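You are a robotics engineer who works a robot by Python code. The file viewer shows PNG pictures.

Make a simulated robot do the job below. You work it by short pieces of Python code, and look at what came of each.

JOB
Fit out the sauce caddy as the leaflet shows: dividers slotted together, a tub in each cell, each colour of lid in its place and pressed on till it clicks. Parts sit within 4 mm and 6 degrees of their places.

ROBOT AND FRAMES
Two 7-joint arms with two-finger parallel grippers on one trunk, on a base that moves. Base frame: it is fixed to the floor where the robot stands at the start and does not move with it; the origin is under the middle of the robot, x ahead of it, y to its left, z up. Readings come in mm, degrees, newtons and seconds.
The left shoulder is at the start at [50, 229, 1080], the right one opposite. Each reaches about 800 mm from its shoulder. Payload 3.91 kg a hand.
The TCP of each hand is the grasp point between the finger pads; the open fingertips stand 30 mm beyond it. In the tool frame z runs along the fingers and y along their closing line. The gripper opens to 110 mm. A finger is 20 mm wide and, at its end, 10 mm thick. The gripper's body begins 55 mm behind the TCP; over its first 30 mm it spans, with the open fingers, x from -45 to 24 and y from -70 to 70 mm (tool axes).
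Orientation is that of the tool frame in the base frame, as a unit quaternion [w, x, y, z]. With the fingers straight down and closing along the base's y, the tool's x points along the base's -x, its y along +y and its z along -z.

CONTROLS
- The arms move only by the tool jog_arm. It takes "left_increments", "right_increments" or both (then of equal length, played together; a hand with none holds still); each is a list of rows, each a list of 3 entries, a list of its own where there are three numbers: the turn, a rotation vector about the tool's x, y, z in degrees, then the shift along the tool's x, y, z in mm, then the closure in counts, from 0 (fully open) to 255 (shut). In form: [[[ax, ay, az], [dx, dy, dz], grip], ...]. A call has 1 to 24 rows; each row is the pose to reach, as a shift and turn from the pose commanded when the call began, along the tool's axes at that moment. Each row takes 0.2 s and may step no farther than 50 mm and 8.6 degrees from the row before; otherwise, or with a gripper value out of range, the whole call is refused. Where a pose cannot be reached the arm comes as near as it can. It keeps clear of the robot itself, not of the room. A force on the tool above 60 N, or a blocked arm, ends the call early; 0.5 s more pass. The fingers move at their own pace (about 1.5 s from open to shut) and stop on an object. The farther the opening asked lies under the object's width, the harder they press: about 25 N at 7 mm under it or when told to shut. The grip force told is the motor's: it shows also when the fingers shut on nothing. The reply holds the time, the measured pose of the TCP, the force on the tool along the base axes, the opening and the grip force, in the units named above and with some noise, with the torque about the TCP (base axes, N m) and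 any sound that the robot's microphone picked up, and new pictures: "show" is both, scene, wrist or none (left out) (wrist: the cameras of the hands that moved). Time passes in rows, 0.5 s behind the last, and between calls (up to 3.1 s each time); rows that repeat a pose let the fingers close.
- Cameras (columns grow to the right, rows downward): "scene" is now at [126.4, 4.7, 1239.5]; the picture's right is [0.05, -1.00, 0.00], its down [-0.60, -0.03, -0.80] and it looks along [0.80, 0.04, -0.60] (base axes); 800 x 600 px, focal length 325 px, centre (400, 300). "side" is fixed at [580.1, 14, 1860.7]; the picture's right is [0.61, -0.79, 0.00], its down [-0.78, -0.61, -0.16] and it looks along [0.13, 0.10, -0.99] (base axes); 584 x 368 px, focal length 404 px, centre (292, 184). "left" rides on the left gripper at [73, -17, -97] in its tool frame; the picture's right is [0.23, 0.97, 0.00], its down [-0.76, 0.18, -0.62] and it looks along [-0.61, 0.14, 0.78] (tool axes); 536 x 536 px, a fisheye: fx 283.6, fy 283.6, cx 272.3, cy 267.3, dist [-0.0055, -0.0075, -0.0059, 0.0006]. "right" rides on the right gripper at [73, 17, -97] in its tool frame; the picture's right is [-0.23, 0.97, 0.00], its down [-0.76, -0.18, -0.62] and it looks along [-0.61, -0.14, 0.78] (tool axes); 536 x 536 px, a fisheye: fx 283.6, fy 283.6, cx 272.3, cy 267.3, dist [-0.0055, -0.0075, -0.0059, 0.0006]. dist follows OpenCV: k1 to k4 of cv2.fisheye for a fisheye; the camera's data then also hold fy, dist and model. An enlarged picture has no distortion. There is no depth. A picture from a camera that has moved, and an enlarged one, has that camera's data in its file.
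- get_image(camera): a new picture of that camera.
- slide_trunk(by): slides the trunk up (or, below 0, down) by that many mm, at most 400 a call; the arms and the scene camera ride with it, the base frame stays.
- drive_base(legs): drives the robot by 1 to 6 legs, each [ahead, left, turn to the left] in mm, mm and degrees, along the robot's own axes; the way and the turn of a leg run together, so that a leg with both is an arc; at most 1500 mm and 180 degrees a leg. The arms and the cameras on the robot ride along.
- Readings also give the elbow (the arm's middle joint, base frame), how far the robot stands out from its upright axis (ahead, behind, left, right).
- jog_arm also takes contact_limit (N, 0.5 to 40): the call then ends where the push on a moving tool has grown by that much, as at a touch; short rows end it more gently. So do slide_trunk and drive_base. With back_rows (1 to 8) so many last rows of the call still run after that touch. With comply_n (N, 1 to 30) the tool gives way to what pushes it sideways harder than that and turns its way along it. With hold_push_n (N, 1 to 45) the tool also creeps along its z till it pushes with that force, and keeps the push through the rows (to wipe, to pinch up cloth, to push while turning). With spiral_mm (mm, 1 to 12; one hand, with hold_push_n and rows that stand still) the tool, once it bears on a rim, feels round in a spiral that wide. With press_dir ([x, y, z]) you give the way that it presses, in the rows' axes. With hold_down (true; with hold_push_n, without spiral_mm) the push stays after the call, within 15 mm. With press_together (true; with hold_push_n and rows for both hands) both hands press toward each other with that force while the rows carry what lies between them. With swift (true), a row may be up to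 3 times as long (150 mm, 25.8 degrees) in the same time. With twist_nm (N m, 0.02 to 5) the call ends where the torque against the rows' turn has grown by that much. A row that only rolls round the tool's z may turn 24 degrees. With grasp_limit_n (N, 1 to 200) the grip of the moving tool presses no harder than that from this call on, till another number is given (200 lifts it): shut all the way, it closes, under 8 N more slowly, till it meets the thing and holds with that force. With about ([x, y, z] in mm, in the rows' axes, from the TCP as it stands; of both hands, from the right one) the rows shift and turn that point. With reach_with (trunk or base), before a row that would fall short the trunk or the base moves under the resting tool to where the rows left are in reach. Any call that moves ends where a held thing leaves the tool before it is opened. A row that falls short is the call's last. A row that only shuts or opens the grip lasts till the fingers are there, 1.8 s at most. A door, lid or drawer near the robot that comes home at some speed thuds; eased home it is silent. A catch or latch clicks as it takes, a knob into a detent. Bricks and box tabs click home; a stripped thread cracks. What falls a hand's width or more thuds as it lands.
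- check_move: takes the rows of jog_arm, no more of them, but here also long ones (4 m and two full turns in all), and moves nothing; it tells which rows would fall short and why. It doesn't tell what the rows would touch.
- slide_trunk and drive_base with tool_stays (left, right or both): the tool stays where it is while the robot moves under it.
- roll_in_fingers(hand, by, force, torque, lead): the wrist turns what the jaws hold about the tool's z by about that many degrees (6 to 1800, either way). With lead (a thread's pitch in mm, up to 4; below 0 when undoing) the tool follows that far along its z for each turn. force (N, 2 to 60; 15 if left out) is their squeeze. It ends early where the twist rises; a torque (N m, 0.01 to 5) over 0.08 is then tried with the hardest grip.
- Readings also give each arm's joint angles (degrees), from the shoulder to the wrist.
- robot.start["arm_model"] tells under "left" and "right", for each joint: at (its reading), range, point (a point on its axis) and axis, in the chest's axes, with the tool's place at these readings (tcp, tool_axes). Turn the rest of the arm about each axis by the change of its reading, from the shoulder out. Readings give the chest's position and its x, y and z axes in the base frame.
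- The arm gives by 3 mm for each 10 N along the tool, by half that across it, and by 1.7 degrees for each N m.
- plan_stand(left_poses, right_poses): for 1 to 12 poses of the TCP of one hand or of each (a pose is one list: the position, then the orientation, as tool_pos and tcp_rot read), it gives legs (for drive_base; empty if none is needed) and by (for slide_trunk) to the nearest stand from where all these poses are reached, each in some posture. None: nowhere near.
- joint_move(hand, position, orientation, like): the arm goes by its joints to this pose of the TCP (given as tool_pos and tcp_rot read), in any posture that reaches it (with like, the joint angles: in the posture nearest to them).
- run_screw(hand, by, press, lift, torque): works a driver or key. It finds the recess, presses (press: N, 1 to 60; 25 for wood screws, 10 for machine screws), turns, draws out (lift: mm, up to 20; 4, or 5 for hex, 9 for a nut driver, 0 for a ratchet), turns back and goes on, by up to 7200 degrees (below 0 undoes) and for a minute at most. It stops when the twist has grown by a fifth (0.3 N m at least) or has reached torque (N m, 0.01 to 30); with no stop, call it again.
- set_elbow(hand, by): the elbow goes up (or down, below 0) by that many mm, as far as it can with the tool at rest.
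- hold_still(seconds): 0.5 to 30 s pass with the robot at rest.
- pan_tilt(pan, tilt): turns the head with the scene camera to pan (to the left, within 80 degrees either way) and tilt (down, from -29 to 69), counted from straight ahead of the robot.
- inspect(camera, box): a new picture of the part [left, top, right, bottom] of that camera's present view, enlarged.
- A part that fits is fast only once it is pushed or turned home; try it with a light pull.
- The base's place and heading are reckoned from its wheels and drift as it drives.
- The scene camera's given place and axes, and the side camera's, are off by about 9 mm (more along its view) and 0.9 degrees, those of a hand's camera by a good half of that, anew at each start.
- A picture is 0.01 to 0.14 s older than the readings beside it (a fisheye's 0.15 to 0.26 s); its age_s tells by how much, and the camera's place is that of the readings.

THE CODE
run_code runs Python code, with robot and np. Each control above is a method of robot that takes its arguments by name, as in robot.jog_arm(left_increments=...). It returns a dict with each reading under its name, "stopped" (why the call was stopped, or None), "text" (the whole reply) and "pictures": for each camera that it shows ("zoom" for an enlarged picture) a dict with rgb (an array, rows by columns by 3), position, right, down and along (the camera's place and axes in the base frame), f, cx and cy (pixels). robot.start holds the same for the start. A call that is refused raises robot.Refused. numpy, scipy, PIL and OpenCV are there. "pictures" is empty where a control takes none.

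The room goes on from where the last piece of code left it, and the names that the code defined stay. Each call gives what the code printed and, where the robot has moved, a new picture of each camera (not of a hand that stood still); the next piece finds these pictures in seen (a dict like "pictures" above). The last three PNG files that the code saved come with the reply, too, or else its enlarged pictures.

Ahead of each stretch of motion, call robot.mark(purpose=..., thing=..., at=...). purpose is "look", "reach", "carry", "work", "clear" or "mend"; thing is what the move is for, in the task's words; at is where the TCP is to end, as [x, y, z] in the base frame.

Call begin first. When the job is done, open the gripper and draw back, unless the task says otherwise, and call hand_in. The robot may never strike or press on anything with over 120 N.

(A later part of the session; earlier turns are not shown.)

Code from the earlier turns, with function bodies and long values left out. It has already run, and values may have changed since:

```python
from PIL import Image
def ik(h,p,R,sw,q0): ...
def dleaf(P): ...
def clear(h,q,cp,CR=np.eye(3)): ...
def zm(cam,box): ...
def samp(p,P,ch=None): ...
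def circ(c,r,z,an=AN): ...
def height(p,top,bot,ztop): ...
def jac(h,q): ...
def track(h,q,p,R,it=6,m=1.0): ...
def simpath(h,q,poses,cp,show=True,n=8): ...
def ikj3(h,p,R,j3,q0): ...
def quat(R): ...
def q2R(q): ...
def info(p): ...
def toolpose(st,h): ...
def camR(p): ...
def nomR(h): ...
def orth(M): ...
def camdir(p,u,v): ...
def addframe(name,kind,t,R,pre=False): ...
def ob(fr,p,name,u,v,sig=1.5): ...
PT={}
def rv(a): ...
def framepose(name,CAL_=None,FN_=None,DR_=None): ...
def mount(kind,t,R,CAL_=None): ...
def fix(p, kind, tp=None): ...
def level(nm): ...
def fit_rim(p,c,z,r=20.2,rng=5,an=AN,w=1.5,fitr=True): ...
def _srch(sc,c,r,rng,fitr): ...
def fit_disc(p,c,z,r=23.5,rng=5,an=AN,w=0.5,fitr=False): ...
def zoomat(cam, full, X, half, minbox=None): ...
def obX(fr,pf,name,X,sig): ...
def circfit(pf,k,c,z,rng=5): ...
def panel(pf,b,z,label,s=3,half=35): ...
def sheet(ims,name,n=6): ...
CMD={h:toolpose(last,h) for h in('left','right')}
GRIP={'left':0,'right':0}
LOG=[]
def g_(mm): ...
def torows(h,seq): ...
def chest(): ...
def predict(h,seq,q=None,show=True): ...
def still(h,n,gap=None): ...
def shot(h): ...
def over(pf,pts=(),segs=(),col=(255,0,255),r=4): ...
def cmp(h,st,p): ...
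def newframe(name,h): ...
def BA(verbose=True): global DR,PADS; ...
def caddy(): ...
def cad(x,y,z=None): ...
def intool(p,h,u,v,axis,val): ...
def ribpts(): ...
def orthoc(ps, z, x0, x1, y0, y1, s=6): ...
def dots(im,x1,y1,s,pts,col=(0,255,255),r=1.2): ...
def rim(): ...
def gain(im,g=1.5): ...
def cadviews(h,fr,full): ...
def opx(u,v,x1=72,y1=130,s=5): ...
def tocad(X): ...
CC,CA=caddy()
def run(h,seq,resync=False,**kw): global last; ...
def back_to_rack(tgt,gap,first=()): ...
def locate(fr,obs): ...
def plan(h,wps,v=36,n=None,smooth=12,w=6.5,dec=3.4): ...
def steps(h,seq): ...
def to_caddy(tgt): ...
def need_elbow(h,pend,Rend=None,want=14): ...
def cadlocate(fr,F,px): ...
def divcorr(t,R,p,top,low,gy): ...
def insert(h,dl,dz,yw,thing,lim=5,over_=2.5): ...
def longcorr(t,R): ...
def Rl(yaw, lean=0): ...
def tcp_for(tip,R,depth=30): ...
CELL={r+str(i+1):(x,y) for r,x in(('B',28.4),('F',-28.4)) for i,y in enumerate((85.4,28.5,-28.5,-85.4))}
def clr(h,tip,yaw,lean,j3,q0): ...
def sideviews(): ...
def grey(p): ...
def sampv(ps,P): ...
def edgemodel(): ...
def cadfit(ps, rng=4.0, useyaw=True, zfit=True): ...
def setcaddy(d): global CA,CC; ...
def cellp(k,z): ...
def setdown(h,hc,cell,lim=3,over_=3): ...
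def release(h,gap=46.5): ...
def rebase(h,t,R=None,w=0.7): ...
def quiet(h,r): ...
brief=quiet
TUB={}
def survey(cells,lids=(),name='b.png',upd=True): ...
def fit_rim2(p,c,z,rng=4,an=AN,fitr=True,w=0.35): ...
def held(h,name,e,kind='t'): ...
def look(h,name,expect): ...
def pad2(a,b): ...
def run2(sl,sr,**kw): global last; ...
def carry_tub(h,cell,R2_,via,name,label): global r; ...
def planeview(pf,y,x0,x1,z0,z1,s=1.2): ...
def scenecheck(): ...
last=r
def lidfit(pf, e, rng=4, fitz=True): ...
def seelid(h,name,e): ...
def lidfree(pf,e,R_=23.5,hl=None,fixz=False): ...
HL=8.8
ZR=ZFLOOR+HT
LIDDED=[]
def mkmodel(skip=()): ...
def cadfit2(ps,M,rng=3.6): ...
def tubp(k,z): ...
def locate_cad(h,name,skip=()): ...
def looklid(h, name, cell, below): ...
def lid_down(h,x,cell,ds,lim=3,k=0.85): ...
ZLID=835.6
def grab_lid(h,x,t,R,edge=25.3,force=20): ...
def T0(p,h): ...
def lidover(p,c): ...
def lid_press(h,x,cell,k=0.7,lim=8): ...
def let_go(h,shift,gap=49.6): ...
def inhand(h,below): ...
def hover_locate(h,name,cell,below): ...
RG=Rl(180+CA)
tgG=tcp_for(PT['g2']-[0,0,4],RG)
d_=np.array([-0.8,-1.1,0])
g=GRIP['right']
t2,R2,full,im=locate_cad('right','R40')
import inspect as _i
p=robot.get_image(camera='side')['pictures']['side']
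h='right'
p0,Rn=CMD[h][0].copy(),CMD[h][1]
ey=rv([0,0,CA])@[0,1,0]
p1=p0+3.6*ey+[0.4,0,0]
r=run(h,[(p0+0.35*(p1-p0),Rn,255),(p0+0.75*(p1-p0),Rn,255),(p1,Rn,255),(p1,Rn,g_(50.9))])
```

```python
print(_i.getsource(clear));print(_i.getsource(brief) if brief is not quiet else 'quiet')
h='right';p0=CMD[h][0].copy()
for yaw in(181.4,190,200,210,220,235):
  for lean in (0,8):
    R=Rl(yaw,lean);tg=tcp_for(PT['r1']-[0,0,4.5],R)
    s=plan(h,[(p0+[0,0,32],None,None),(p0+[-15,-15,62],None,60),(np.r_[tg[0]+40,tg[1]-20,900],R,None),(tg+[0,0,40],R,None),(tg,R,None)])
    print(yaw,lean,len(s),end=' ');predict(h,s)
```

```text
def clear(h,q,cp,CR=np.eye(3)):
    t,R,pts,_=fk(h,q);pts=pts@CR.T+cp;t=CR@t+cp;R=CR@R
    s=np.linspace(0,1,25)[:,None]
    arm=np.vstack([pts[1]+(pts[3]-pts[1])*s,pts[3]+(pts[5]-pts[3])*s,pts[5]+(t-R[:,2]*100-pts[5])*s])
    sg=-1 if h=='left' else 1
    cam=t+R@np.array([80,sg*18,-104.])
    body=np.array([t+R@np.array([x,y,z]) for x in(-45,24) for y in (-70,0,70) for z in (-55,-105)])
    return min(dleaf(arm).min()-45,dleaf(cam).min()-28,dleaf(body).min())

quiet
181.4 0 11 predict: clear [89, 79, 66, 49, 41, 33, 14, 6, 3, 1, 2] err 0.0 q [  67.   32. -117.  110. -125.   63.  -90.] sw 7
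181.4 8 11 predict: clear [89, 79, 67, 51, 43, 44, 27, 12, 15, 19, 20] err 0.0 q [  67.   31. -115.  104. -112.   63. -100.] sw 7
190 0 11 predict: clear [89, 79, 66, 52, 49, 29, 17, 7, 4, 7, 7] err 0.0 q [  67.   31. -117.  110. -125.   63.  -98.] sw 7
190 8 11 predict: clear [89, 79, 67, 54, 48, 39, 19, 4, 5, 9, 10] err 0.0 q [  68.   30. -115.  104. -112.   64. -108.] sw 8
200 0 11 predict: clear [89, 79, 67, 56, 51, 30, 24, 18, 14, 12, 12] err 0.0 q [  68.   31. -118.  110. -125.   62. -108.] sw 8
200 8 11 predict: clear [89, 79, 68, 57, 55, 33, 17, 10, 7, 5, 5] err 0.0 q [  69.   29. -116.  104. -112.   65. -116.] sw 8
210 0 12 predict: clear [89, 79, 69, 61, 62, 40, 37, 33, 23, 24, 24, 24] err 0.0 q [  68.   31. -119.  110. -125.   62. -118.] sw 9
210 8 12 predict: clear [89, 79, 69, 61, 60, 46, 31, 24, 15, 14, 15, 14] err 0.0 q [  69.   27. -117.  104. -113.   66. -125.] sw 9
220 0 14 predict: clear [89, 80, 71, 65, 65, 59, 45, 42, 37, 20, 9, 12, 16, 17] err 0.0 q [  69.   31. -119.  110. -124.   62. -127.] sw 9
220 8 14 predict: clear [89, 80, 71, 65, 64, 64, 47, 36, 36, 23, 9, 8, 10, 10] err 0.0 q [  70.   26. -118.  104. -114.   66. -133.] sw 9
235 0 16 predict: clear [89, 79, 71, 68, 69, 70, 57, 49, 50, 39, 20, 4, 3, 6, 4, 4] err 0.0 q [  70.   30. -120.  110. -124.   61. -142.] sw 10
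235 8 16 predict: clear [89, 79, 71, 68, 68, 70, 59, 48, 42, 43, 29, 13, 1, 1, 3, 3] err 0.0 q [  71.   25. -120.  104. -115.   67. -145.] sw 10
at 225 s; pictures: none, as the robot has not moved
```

```python
RR=Rl(210,0);tgR=tcp_for(PT['r1']-[0,0,4.5],RR);p0=CMD['right'][0].copy()
sr=plan('right',[(p0+[0,0,34],None,None),(p0+[-15,-15,64],None,60),(np.r_[tgR[0]+40,tgR[1]-20,900],RR,None),(tgR+[0,0,45],RR,None),(tgR+[0,0,13],RR,None)],n=13,smooth=10)
print(np.round([s[0] for s in sr],0).tolist(),[s[2] for s in sr],steps('right',sr));predict('right',sr)
print(tgG,CMD['left'][0])
sl=still('left',8)+plan('left',[(tgG+[0,0,13],RG,None)],n=5);predict('left',sl)
```

```text
[[849.0, -98.0, 871.0], [847.0, -101.0, 898.0], [835.0, -111.0, 921.0], [812.0, -115.0, 921.0], [788.0, -117.0, 916.0], [764.0, -119.0, 911.0], [740.0, -120.0, 906.0], [716.0, -122.0, 901.0], [694.0, -115.0, 885.0], [675.0, -106.0, 864.0], [669.0, -103.0, 842.0], [669.0, -103.0, 829.0], [669.0, -103.0, 827.0]] [137, 116, 116, 116, 116, 116, 116, 116, 116, 116, 116, 116, 116] (np.float64(30.1), np.float64(5.5))
predict: clear [89, 81, 72, 63, 60, 54, 38, 38, 34, 22, 23, 24, 24] err 0.0 q [  70.   32. -118.  112. -124.   63. -118.] sw 8
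[842.14 461.3  814.62] [842.14 461.3  852.62]
predict: clear [59, 59, 59, 59, 59, 59, 59, 59, 58, 54, 51, 49, 49] err 0.0 q [  73.   53. -115.   62.   99.  -52.   10.] sw 29
at 225 s; pictures: none, as the robot has not moved
```

```python
sr=[(p,R,(137 if i<4 else g)) for i,(p,R,g) in enumerate(sr)]
sr+= [sr[-1]];sl+=[sl[-1]]
robot.mark(purpose='reach',thing='red lid (right hand) and green lid (left hand) for the front row',at=tgR.tolist())
r=run2(sl,sr)
survey(['F1','F2','F3','F4'],['B1','B2','B3','B4'])
xL,tL=seelid('left','L50',PT['g2']);Image.open('c.png').save('a.png')
xR,tR=seelid('right','R50',PT['r1'])
```

```text
left t 228.3 pos [843.4 462.8 830.2] off [1.26 1.5  2.58] F [0.3, 0.6, -0.4] gap 60.4 0.0 j3 -114.0 clr 50 chest z 1268.1 
   > stops so far: 1
right t 228.3 pos [ 668.7 -103.   826.1] off [-0.42 -0.34 -1.01] F [-0.7, 1.4, 0.4] gap 59.8 0.0 j3 -118.0 clr 24 chest z 1268.1 
   > stops so far: 1
caddy shift [-0.03  0.13 -0.01 -0.06] 0.44
caddy [818.83 -10.61 818.57] 1.300532163855827
F1 off its cell by [-1.05  0.8 ] score 16.0
F2 off its cell by [0.17 0.08] score 15.7
F3 off its cell by [ 0.35 -0.96] score 15.1
F4 off its cell by [-0.54 -0.07] score 16.3
B1 off its cell by [-0.41  1.66] score 10.8
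B2 off its cell by [0.51 2.71] score 7.6
B3 off its cell by [-0.86  5.59] score 9.2
B4 off its cell by [ 0.41 -1.57] score 6.0
lid at [840.56 461.44 789.46] vs expected [-1.59  0.14  0.84] score 1.33 | tool [843.28 462.51 830.03] tool-cmd [1.13 1.22 2.41]
lid at [ 668.79 -103.89  789.67] vs expected [-0.33 -1.23  1.06] score 1.4 | tool [ 667.7  -104.28  826.25] tool-cmd [-1.42 -1.61 -0.86]
at 228 s; pictures: scene, right, left, side, b.png, a.png, c.png
```

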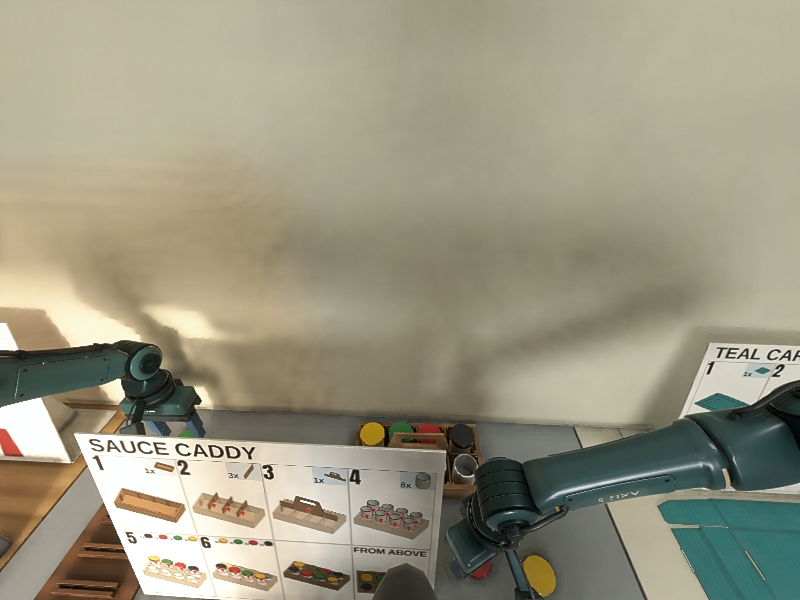

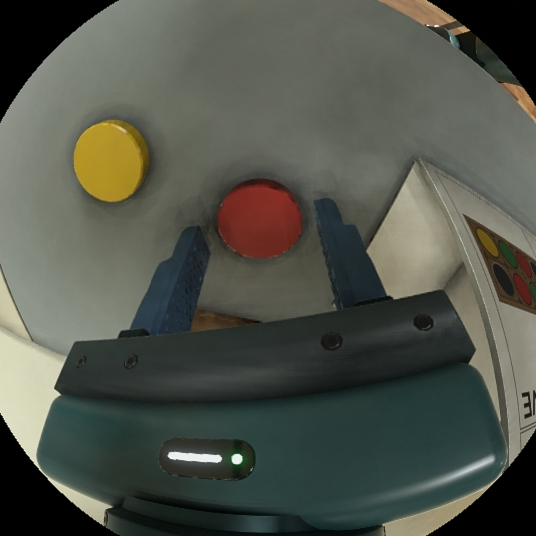

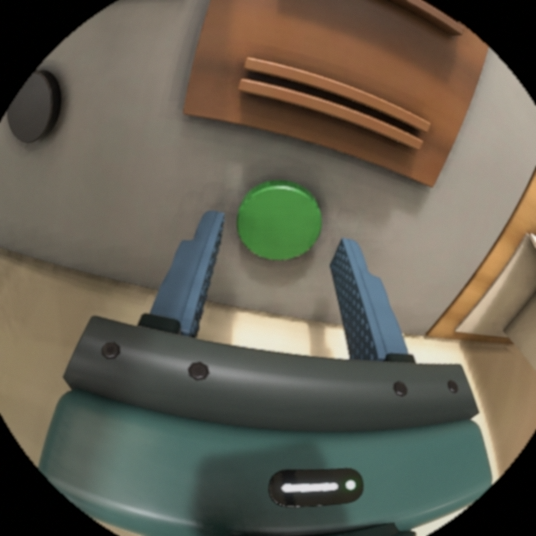

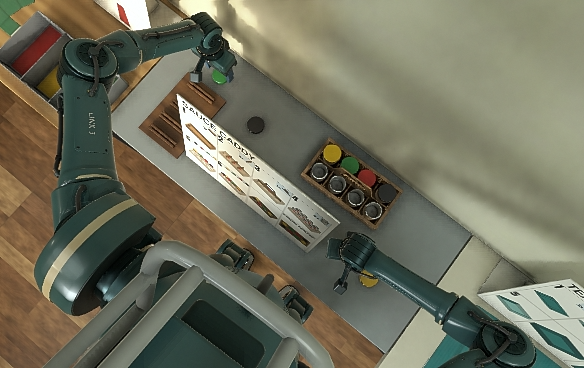

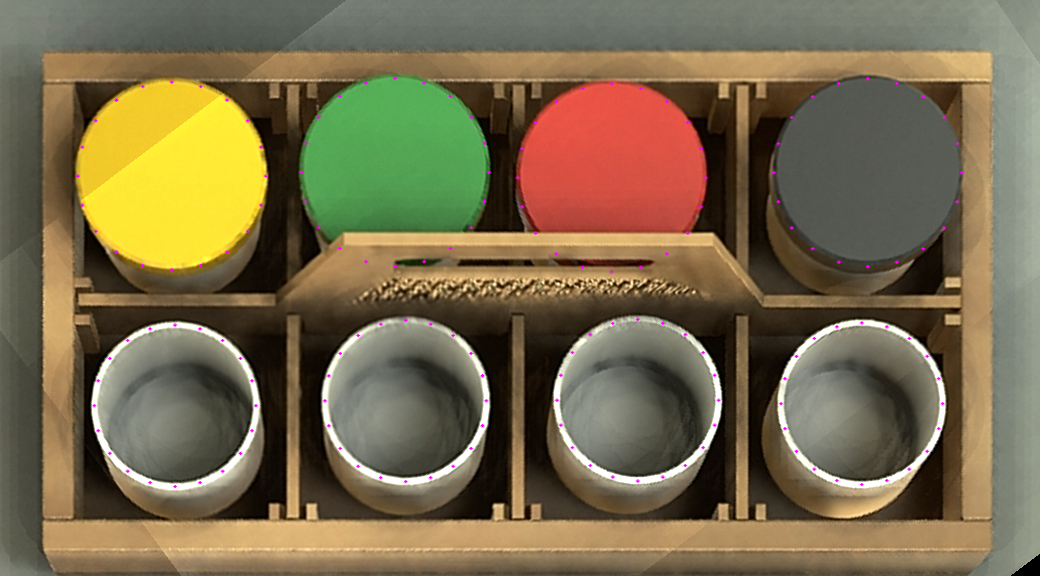

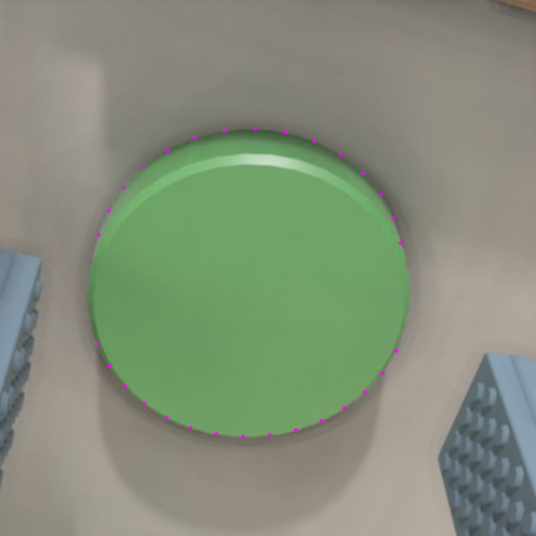

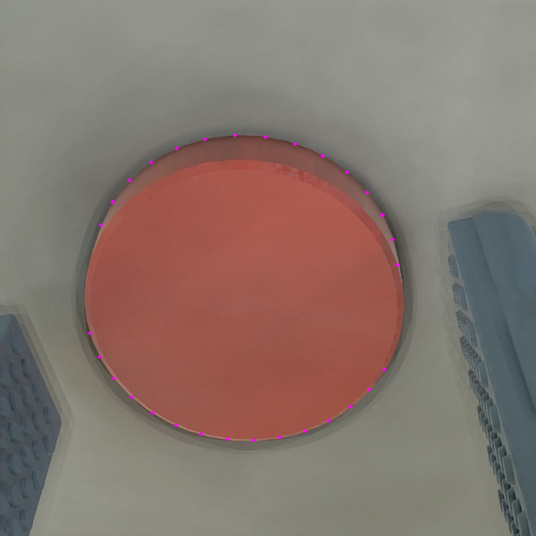

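```python
import time;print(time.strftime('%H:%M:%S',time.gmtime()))
for i,(hh,r,seq) in enumerate(LOG):
    if hh!='both' and 'snap' in r['text']:
        for j in (i-1,i,i+1,i+2):
            h2,r2,s2=LOG[j]
            if h2=='both': continue
            print(j,h2,r2['t'],r2[h2+'_tool_pos'],r2[h2+'_wrist_force'],r2[h2+'_finger_gap'],len(s2),[x[2] for x in s2][-2:],(r2['stopped'] or '')[:150])
        print([l for l in r['text'].split('\n') if 'heard' in l or 'stopped' in l]);print()
```

```text
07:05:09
Traceback (most recent call last):
  File "code104", line 2, in <module>
    for i,(hh,r,seq) in enumerate(LOG):
          ^^^^^^^^^^
ValueError: not enough values to unpack (expected 3, got 2)
at 228 s; pictures: none, as the robot has not moved
```

```python
for i,E in enumerate(LOG):
    hh,r=E[0],E[1]
    if hh!='both' and 'snap' in r['text']:
        for j in (i-1,i,i+1,i+2):
            h2,r2,s2=LOG[j]
            if h2=='both': continue
            print(j,h2,r2['t'],r2[h2+'_tool_pos'],r2[h2+'_wrist_force'],r2[h2+'_finger_gap'],len(s2),[x[2] for x in s2][-2:],(r2['stopped'] or '')[:250])
        print([l for l in r['text'].split('\n') if 'heard' in l or 'stopped' in l]);print()
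```

```text
50 left 177.7 [849.7, -95.0, 870.6] [0.2, 1.4, -0.1] 46.5 16 [255, 255] 
51 left 179.8 [849.0, -93.5, 859.3] [0.8, -0.7, 0.3] 46.5 8 [255, 255] stopped in row 8 (left hand): the force on the tool changed by as much as was asked; the commanded pose now lies on the row's line, as far along as the tool got
52 left 181.0 [848.8, -93.6, 859.0] [0.1, 0.3, 7.0] 46.5 5 [255, 255] 
53 left 181.9 [848.5, -93.3, 863.9] [1.0, -0.1, 0.2] 46.5 3 [255, 255] 
['heard: snap', "stopped in row 8 (left hand): the force on the tool changed by as much as was asked; the commanded pose now lies on the row's line, as far along as the tool got"]

58 right 192.9 [844.0, -37.1, 872.6] [0.1, -0.6, -0.1] 46.2 4 [255, 255] 
59 right 195.1 [845.6, -36.6, 863.0] [-0.5, 0.5, 0.7] 46.2 8 [255, 255] stopped in row 8 (right hand): the force on the tool changed by as much as was asked; the commanded pose now lies on the row's line, as far along as the tool got
60 right 196.2 [845.0, -40.9, 864.2] [-0.5, 0.0, 0.2] 49.3 3 [255, 140] 
['heard: snap', "stopped in row 8 (right hand): the force on the tool changed by as much as was asked; the commanded pose now lies on the row's line, as far along as the tool got"]

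64 left 204.6 [847.5, 20.2, 878.4] [0.3, -1.3, 0.3] 46.0 9 [255, 255] 
65 left 206.7 [847.7, 21.3, 863.7] [-0.2, 0.0, 1.3] 46.0 8 [255, 255] stopped in row 8 (left hand): the force on the tool changed by as much as was asked; the commanded pose now lies on the row's line, as far along as the tool got
66 left 207.3 [845.5, 21.2, 863.5] [0.5, 0.5, 2.1] 49.5 1 [140] 
['heard: snap', "stopped in row 8 (left hand): the force on the tool changed by as much as was asked; the commanded pose now lies on the row's line, as far along as the tool got"]

69 right 216.2 [843.3, 79.0, 869.8] [-0.3, 1.0, 0.2] 46.7 17 [255, 255] 
70 right 218.2 [845.0, 77.1, 860.5] [0.2, 0.1, 0.8] 46.7 8 [255, 255] stopped in row 8 (right hand): the force on the tool changed by as much as was asked; the commanded pose now lies on the row's line, as far along as the tool got
71 right 219.2 [845.1, 75.9, 858.6] [0.1, 0.6, 0.2] 50.5 3 [255, 137] 
72 right 221.9 [850.3, -99.7, 869.4] [-0.4, 0.4, 0.5] 50.5 13 [137, 137] 
['heard: snap', "stopped in row 8 (right hand): the force on the tool changed by as much as was asked; the commanded pose now lies on the row's line, as far along as the tool got"]
at 228 s; pictures: none, as the robot has not moved
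```

```python
r,belowR=grab_lid('right',xR,tR,RR,edge=26.2)
x=inhand('right',belowR);inR=RR.T@x
R0=Rl(180+CA,0);bR=R0@inR;hov=tubp('F2',ZR+6+HL)-bR;p0=CMD['right'][0].copy();print(hov)
sr=plan('right',[(p0+[3,-2,40],None,None),(np.r_[p0[0]+50,p0[1]-8,885],None,None),(hov+[-8,-75,24],R0,None),(hov+[0,0,20],R0,None),(hov,R0,None)],smooth=14)
print(np.round([s[0] for s in sr],0).tolist(),steps('right',sr));predict('right',sr)
```

```text
to the grip [  1.09   0.38 -10.54] (seen 36.6 )
right t 229.9 pos [ 669.3 -102.5  816.4] off [-0.91 -0.22 -0.17] F [0.2, -0.6, -0.3] gap 46.4 18.5 j3 -118.3 clr 23 chest z 1268.1 
   > stops so far: 1
in hand (base axes) [ -0.67  -0.09 -27.17] in tool [ 0.62  0.25 27.17] score 1.39
[790.59  17.08 874.77]
[[671.0, -103.0, 827.0], [678.0, -105.0, 854.0], [702.0, -108.0, 874.0], [724.0, -106.0, 885.0], [738.0, -96.0, 889.0], [751.0, -85.0, 892.0], [764.0, -74.0, 895.0], [777.0, -62.0, 897.0], [784.0, -39.0, 898.0], [788.0, -6.0, 896.0], [790.0, 13.0, 887.0], [791.0, 17.0, 877.0], [791.0, 17.0, 875.0]] (np.float64(32.5), np.float64(6.0))
predict: clear [24, 26, 25, 22, 26, 27, 11, 5, 9, 13, 17, 21, 21] err 0.0 q [  73.    9. -105.   81. -105.   70. -105.] sw 3
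at 230 s; pictures: scene, right, side, c.png
```

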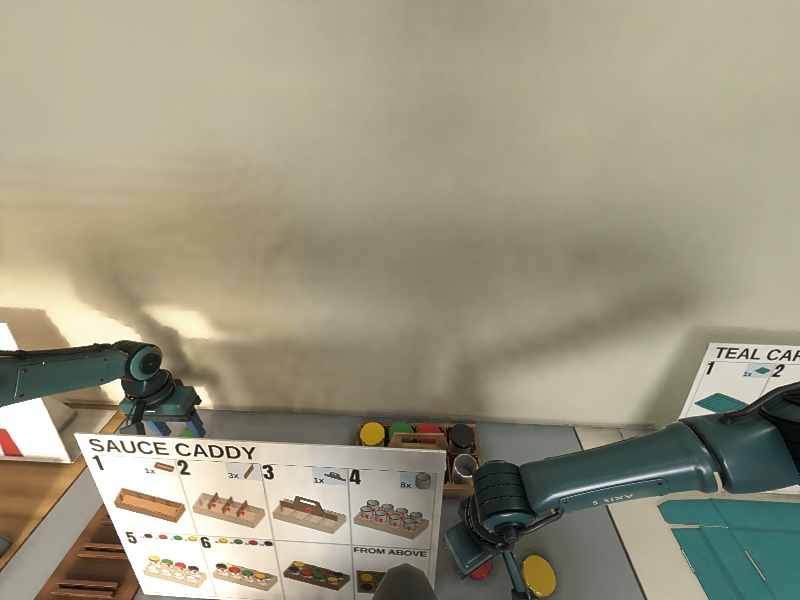

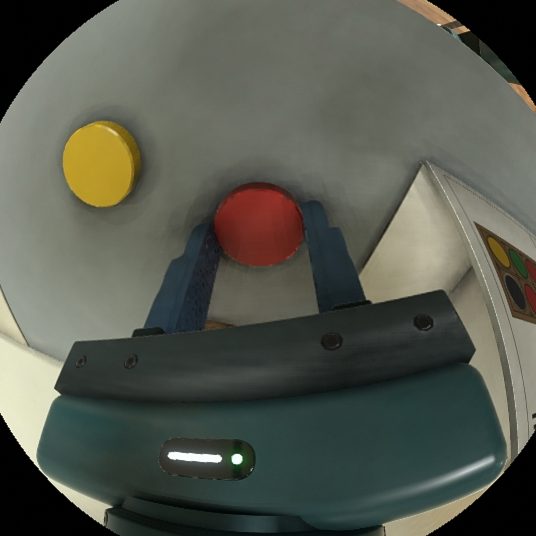

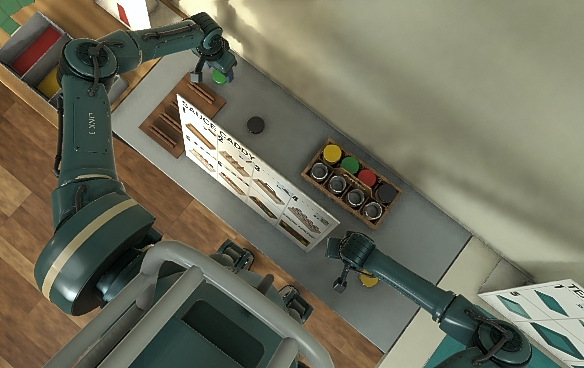

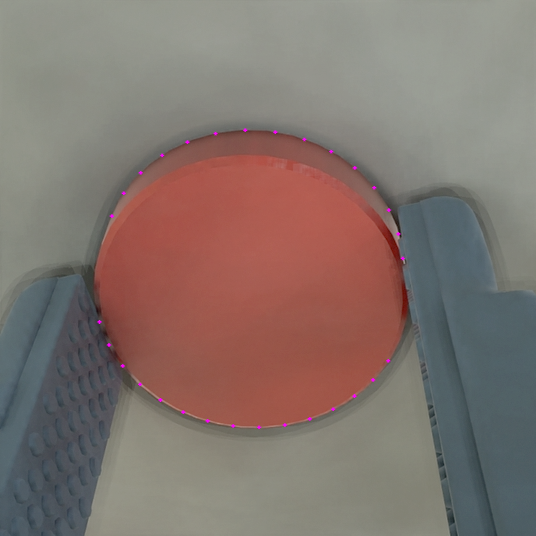

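```python
sr=plan('right',[(p0+[3,-3,42],None,None),(np.r_[p0[0]+50,p0[1]-10,880],None,None),(np.r_[787,-108,884],Rl(196),None),(np.r_[787.5,-60,883],Rl(184),None),(hov+[-2.5,-12,7],R0,None),(hov,R0,None)],smooth=10,n=14)
print(np.round([s[0] for s in sr],0).tolist(),steps('right',sr));predict('right',sr)
for s in sr: print(np.round(tocad(s[0]),0),end=' ')
```

```text
[[671.0, -103.0, 825.0], [673.0, -105.0, 849.0], [690.0, -108.0, 866.0], [715.0, -111.0, 877.0], [739.0, -111.0, 881.0], [763.0, -110.0, 883.0], [783.0, -106.0, 884.0], [787.0, -88.0, 884.0], [787.0, -68.0, 883.0], [788.0, -44.0, 883.0], [788.0, -17.0, 882.0], [789.0, 5.0, 880.0], [790.0, 15.0, 876.0], [791.0, 17.0, 875.0]] (np.float64(27.4), np.float64(5.0))
predict: clear [24, 25, 26, 28, 35, 55, 57, 39, 22, 16, 16, 18, 21, 21] err 0.0 q [  73.    9. -106.   81. -104.   70. -105.] sw 3
[-150.  -89.    7.] [-147.  -91.   31.] [-131.  -94.   48.] [-106.  -98.   58.] [-82. -99.  63.] [-58. -98.  64.] [-38. -94.  65.] [-33. -77.  65.] [-33. -57.  65.] [-32. -33.  64.] [-31.  -5.  64.] [-30.  16.  61.] [-28.  27.  57.] [-28.  28.  56.]
at 230 s; pictures: none, as the robot has not moved
```

```python
robot.mark(purpose='carry',thing='red lid to the second front tub',at=hov.tolist())
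r=run('right',sr+[sr[-1]])
t2,R2,x=looklid('right','R51','F2',bR)
```

```text
right t 233.0 pos [791.3  17.8 873.9] off [ 0.71  0.72 -0.87] F [-0.7, 0.2, -0.6] gap 46.4 18.8 j3 -106.2 clr 20 chest z 1269.5 
   > stops so far: 1
caddy fit [ 0.96  1.39 -0.57  0.22] 0.31 | tool [790.03  17.05 874.86] tool-cmd [-0.56 -0.03  0.09] tilt off [-0.18 -0.45 -0.14]
lid edge [789.49  17.05 847.98] in tool [ 0.75  0.11 26.88] score 1.41 | off the tub [-0.47 -0.26] bottom above rim 6.4
at 233 s; pictures: scene, right, side, a.png
```

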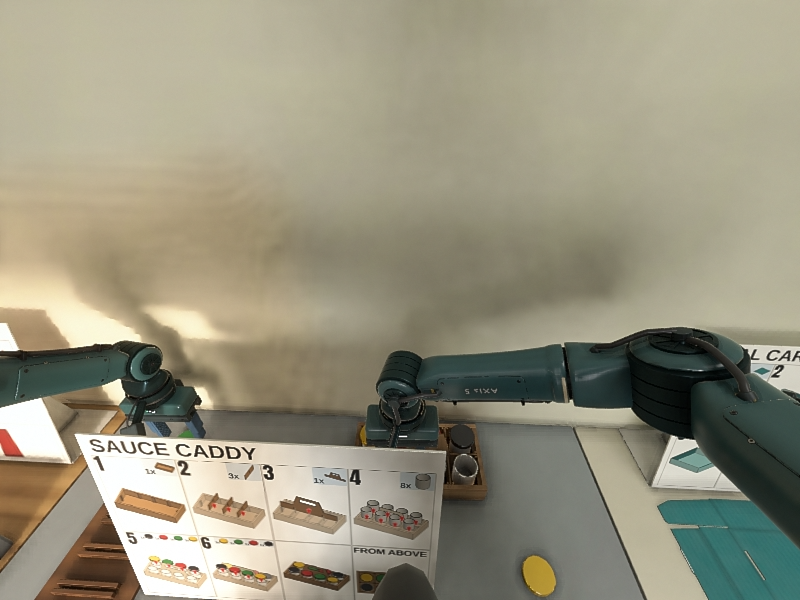

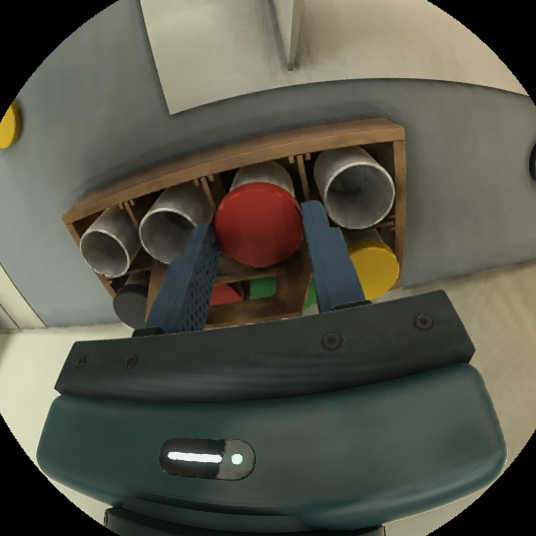

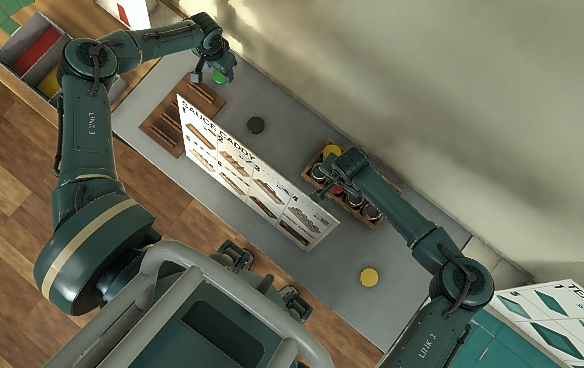

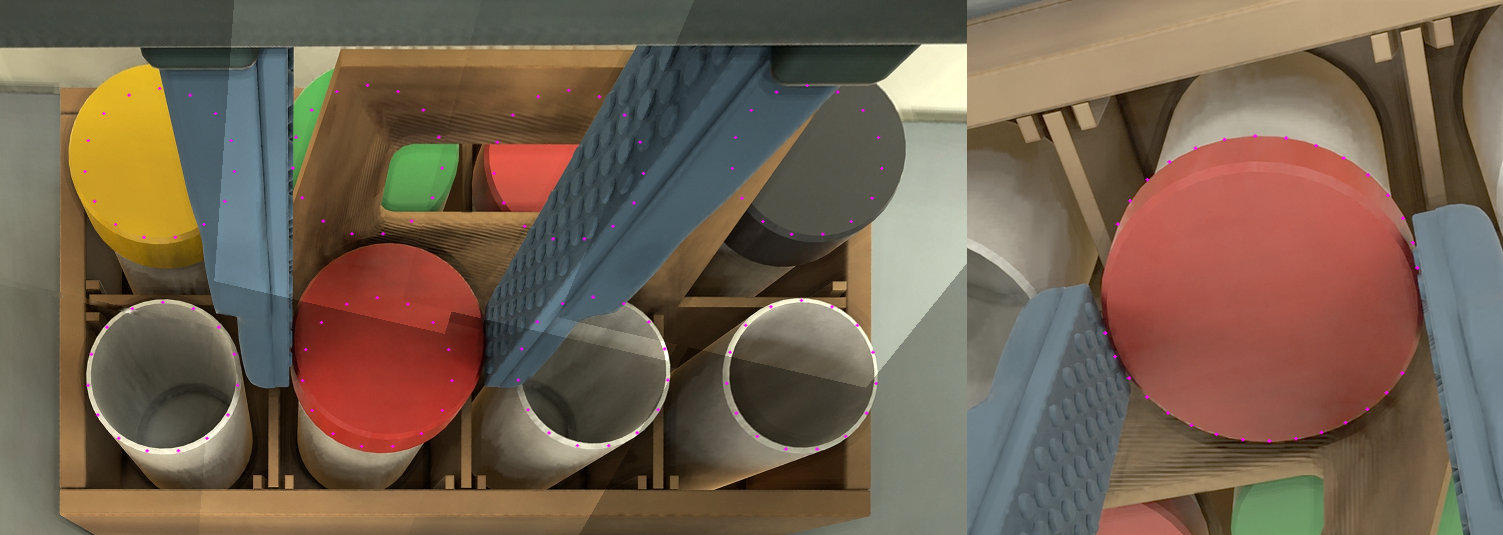

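```python
def set_on(h,x,cell,eng=3.0,k=0.7,extra=(0,0)):
    p0=CMD[h][0].copy();Rn=CMD[h][1];dl=np.r_[(tubp(cell,0)-x)[:2]*k+extra,0];gap=x[2]-HL-ZR
    return run(h,[(p0+dl+[0,0,-d],Rn,255) for d in (gap*.45,gap-0.3,gap+eng*.6,gap+eng)],contact_limit=4)
r=set_on('right',x,'F2');print('snap' in r['text'])
if not r['stopped']:
    p0,Rn=CMD['right'][0].copy(),CMD['right'][1]
    robot.mark(purpose='work',thing='red lid: press on till it clicks',at=(p0+[0,0,1]).tolist())
    r=run('right',[(p0,Rn,g_(52)),(p0+[0,0,5],Rn,g_(52)),(p0+[0,0,8.5],Rn,g_(52)),(p0+[0,0,9],Rn,g_(52)),(p0+[0,0,9],Rn,g_(17))])
    t2,R2,full,im=locate_cad('right','R52',('F2',));e=tubp('F2',ZLID+1);pf=fix(zoomat('right',fix(full,'right','R52'),e-[0,0,4],30),'right','R52');xx,s,im2=lidfit(pf,e,rng=3)
    print('lid',xx,xx-tubp('F2',ZLID),s);Image.fromarray(np.hstack([im[:535],im2[:535]])).save('a.png')
```

```text
right t 234.3 pos [789.3  17.4 864.2] off [-1.62  0.14 -1.19] F [-0.4, -0.1, -0.4] gap 46.4 18.9 j3 -106.7 clr 22 chest z 1269.5 
   > stops so far: 1
False
right t 236.8 pos [790.8  18.8 874.8] off [-0.12  1.54  0.41] F [-0.1, 0.7, 0.2] gap 17.3 0.1 j3 -106.1 clr 21 chest z 1269.5 
   > stops so far: 1
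caddy fit [-0.26 -0.14  1.63  0.14] 0.34 | tool [790.63  18.84 873.42] tool-cmd [-0.29  1.57 -0.97] tilt off [-0.22  0.06 -0.01]
lid [789.08  18.78 838.  ] [-0.88  1.47  2.4 ] 1.0853320360183716
at 237 s; pictures: scene, right, side, a.png
```

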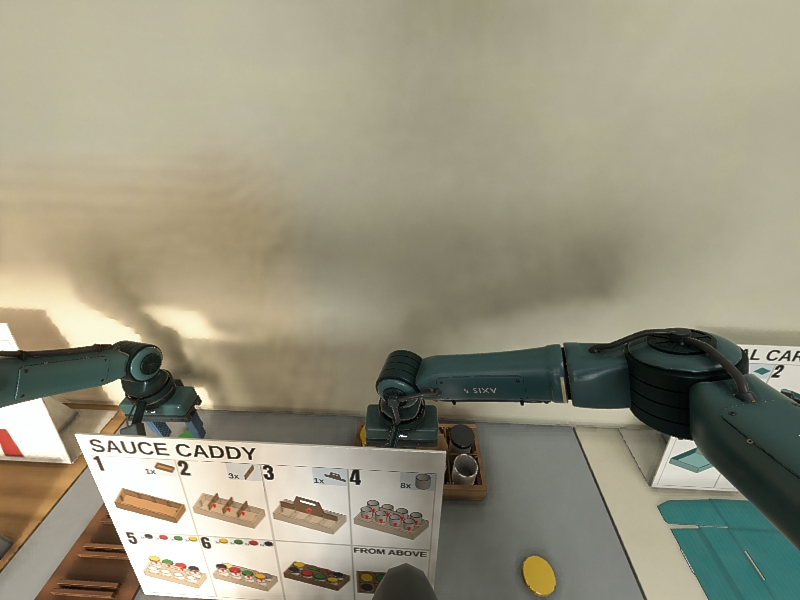

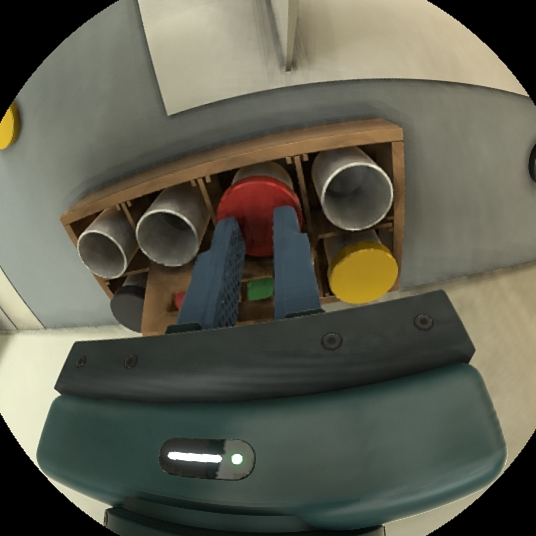

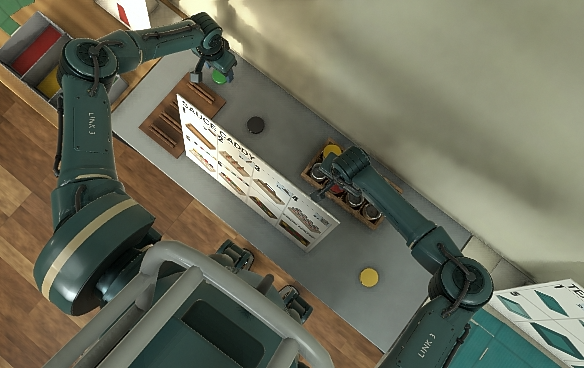

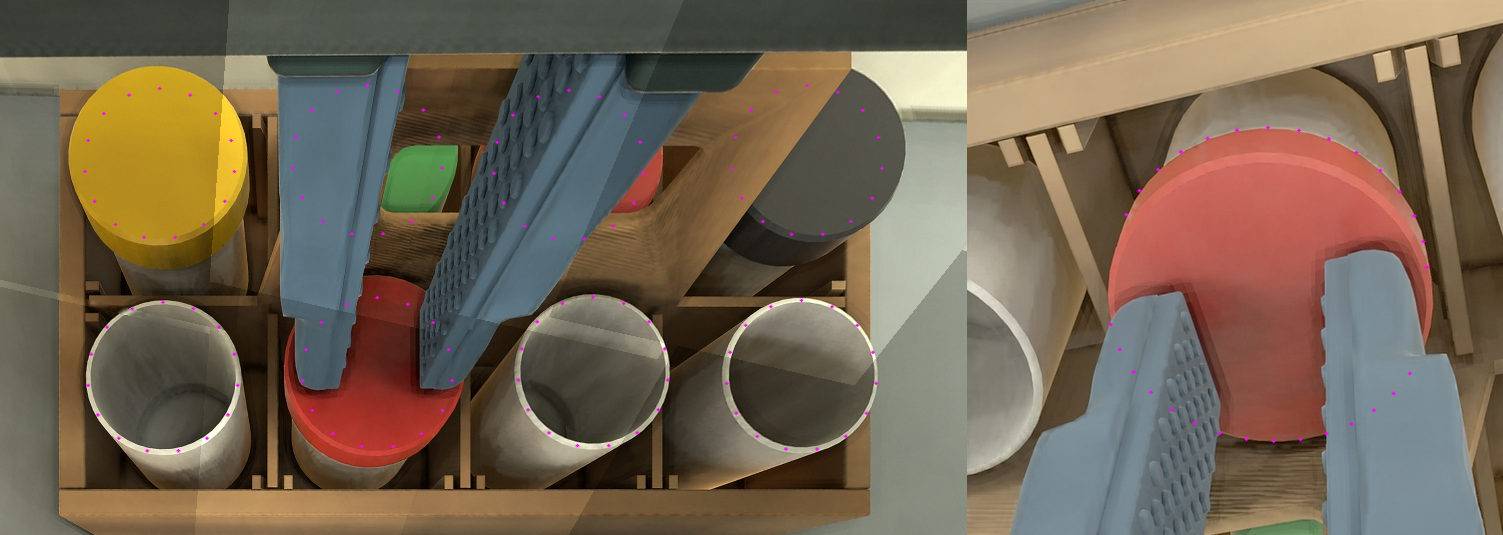

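```python
def top_press(h,dxy,gap,lim=10):
    p0=CMD[h][0].copy();Rn=CMD[h][1];dl=np.r_[dxy,0];g=GRIP[h]
    r=run(h,[(p0+dl+[0,0,-d],Rn,g) for d in [gap*.6]+[gap+d for d in(0.5,2.2,3.8,5.2,6.5,7.7,8.8)]],contact_limit=lim)
    print('went',round(p0[2]-toolpose(r,h)[0][2],1),'snap','snap' in r['text']);return r
r=top_press('right',[-0.8,-0.3],4.4)
```

```text
right t 239.0 pos [790.7  18.3 867.1] off [0.58 1.34 5.91] F [0.7, 0.3, 1.0] gap 17.4 0.1 j3 -106.4 clr 23 chest z 1269.4 STOP stopped in row 8 (right hand): the force on the tool changed by as much as was asked; the 
   > heard: snap
   > stops so far: 1
   cmd now [790.12  16.96 867.1 ] row 4
went 7.3 snap True
at 239 s; pictures: scene, right, side
```

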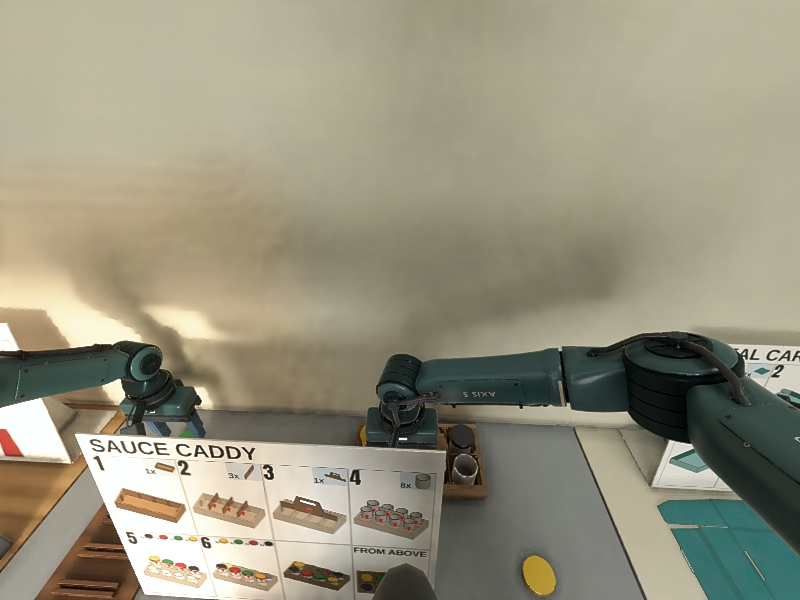

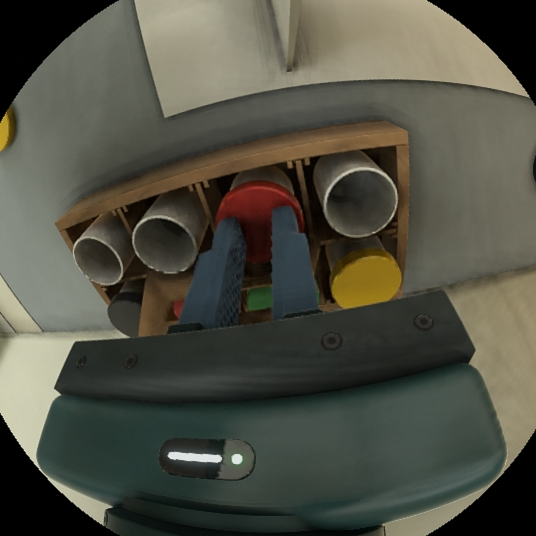

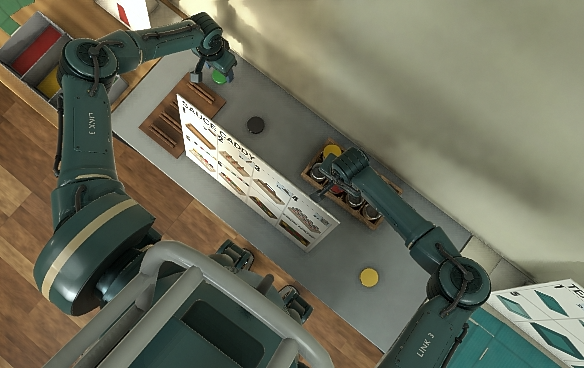

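```python
LIDDED.append('F2');TUB['F2']=TUB['F2']+[-0.6,1.3]
p0=CMD['right'][0].copy();R0=CMD['right'][1];b3=tubp('B3',867.0)+[0,-1.3,0];print(b3)
sr=plan('right',[(p0+[2,-2,14],None,None),(p0+[10,-10,36],None,None),(p0+[13,-19,58],None,None),(np.r_[b3[0]-12,b3[1]+10,p0[2]+60],None,None),(b3+[0,0,34],None,None),(b3+[0,0,5],None,None)],smooth=7,n=11)
print(np.round([tocad(s[0])+[0,0,818.6] for s in sr],0).tolist(),steps('right',sr));predict('right',sr)
xL,tL=seelid('left','L51',PT['g2'])
```

```text
[846.88 -34.19 867.  ]
[[-27.0, 27.0, 873.0], [-23.0, 23.0, 889.0], [-18.0, 17.0, 906.0], [-14.0, 9.0, 922.0], [-2.0, -1.0, 926.0], [13.0, -12.0, 926.0], [22.0, -19.0, 913.0], [27.0, -24.0, 896.0], [28.0, -24.0, 881.0], [28.0, -24.0, 873.0], [28.0, -24.0, 872.0]] (np.float64(18.9), np.float64(0.0))
predict: clear [22, 22, 22, 21, 32, 46, 59, 69, 73, 76, 76] err 0.0 q [  73.   13. -105.   73. -101.   68. -118.] sw 5
lid at [840.54 462.23 790.03] vs expected [-1.6   0.94  1.41] score 1.33 | tool [842.99 462.49 830.09] tool-cmd [0.85 1.19 2.48]
at 239 s; pictures: c.png
```

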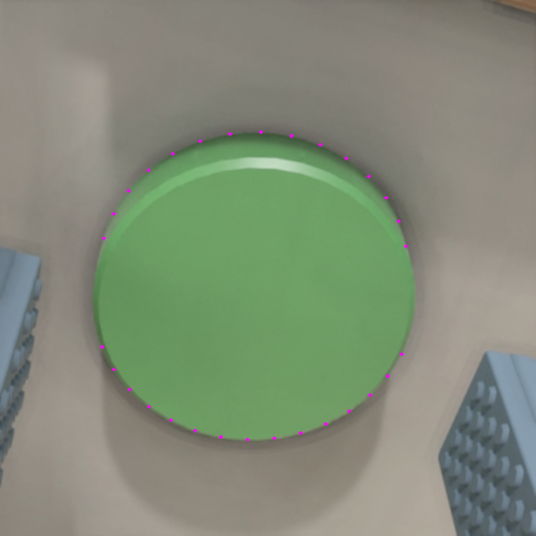

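```python
rel=xL-tL;zdown=0.5*(-rel[2])+0.5*(last['left_tool_pos'][2]-789.2)
want=np.array([0,0,26.3])+4.0*RG[:,0];pl=CMD['left'][0].copy();d=np.r_[rel[:2]+want[:2],want[2]-zdown];print(d)
sl=plan('left',[(pl+d,RG,None)],n=4)+[(pl+d,RG,g_(60))]+[(pl+d,RG,255)]*7
robot.mark(purpose='mend',thing='red-lidded back tub: slide back to the middle of its cell (left hand takes the green lid)',at=b3.tolist())
r=run2(sl,sr+[sr[-1]],grasp_limit_n=20)
xg=inhand('left',-want);inG=RG.T@xg
t2,R2,full,im=locate_cad('right','R53',('F2',));e=tubp('B3',ZLID);pf=fix(zoomat('right',fix(full,'right','R53'),e-[0,0,4],40),'right','R53')
Image.fromarray(np.hstack([im[:535],lidover(pf,e)[:535]])).save('a.png');print('tool over B3',t2-e)
```

```text
[ -6.44  -0.35 -14.28]
left t 241.5 pos [836.4 464.3 816. ] off [0.7  3.35 2.67] F [0.5, 0.0, 0.1] gap 46.5 18.6 j3 -113.6 clr 45 chest z 1269.5 
   > stops so far: 1
right t 241.5 pos [846.2 -31.1 870. ] off [-0.68  3.09 -2.  ] F [-0.9, 0.9, 0.4] gap 17.3 0.1 j3 -104.4 clr 76 chest z 1269.5 
   > stops so far: 1
in hand (base axes) [  3.46  -0.32 -26.41] in tool [-3.45 -0.4  26.41] score 1.32
caddy fit [ 0.07 -0.12 -0.52  0.08] 0.33 | tool [846.47 -31.86 870.36] tool-cmd [-0.41  2.33 -1.64] tilt off [-0.21 -0.01  0.04]
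tool over B3 [-0.41  1.03 34.76]
at 242 s; pictures: scene, right, left, side, c.png, a.png
```

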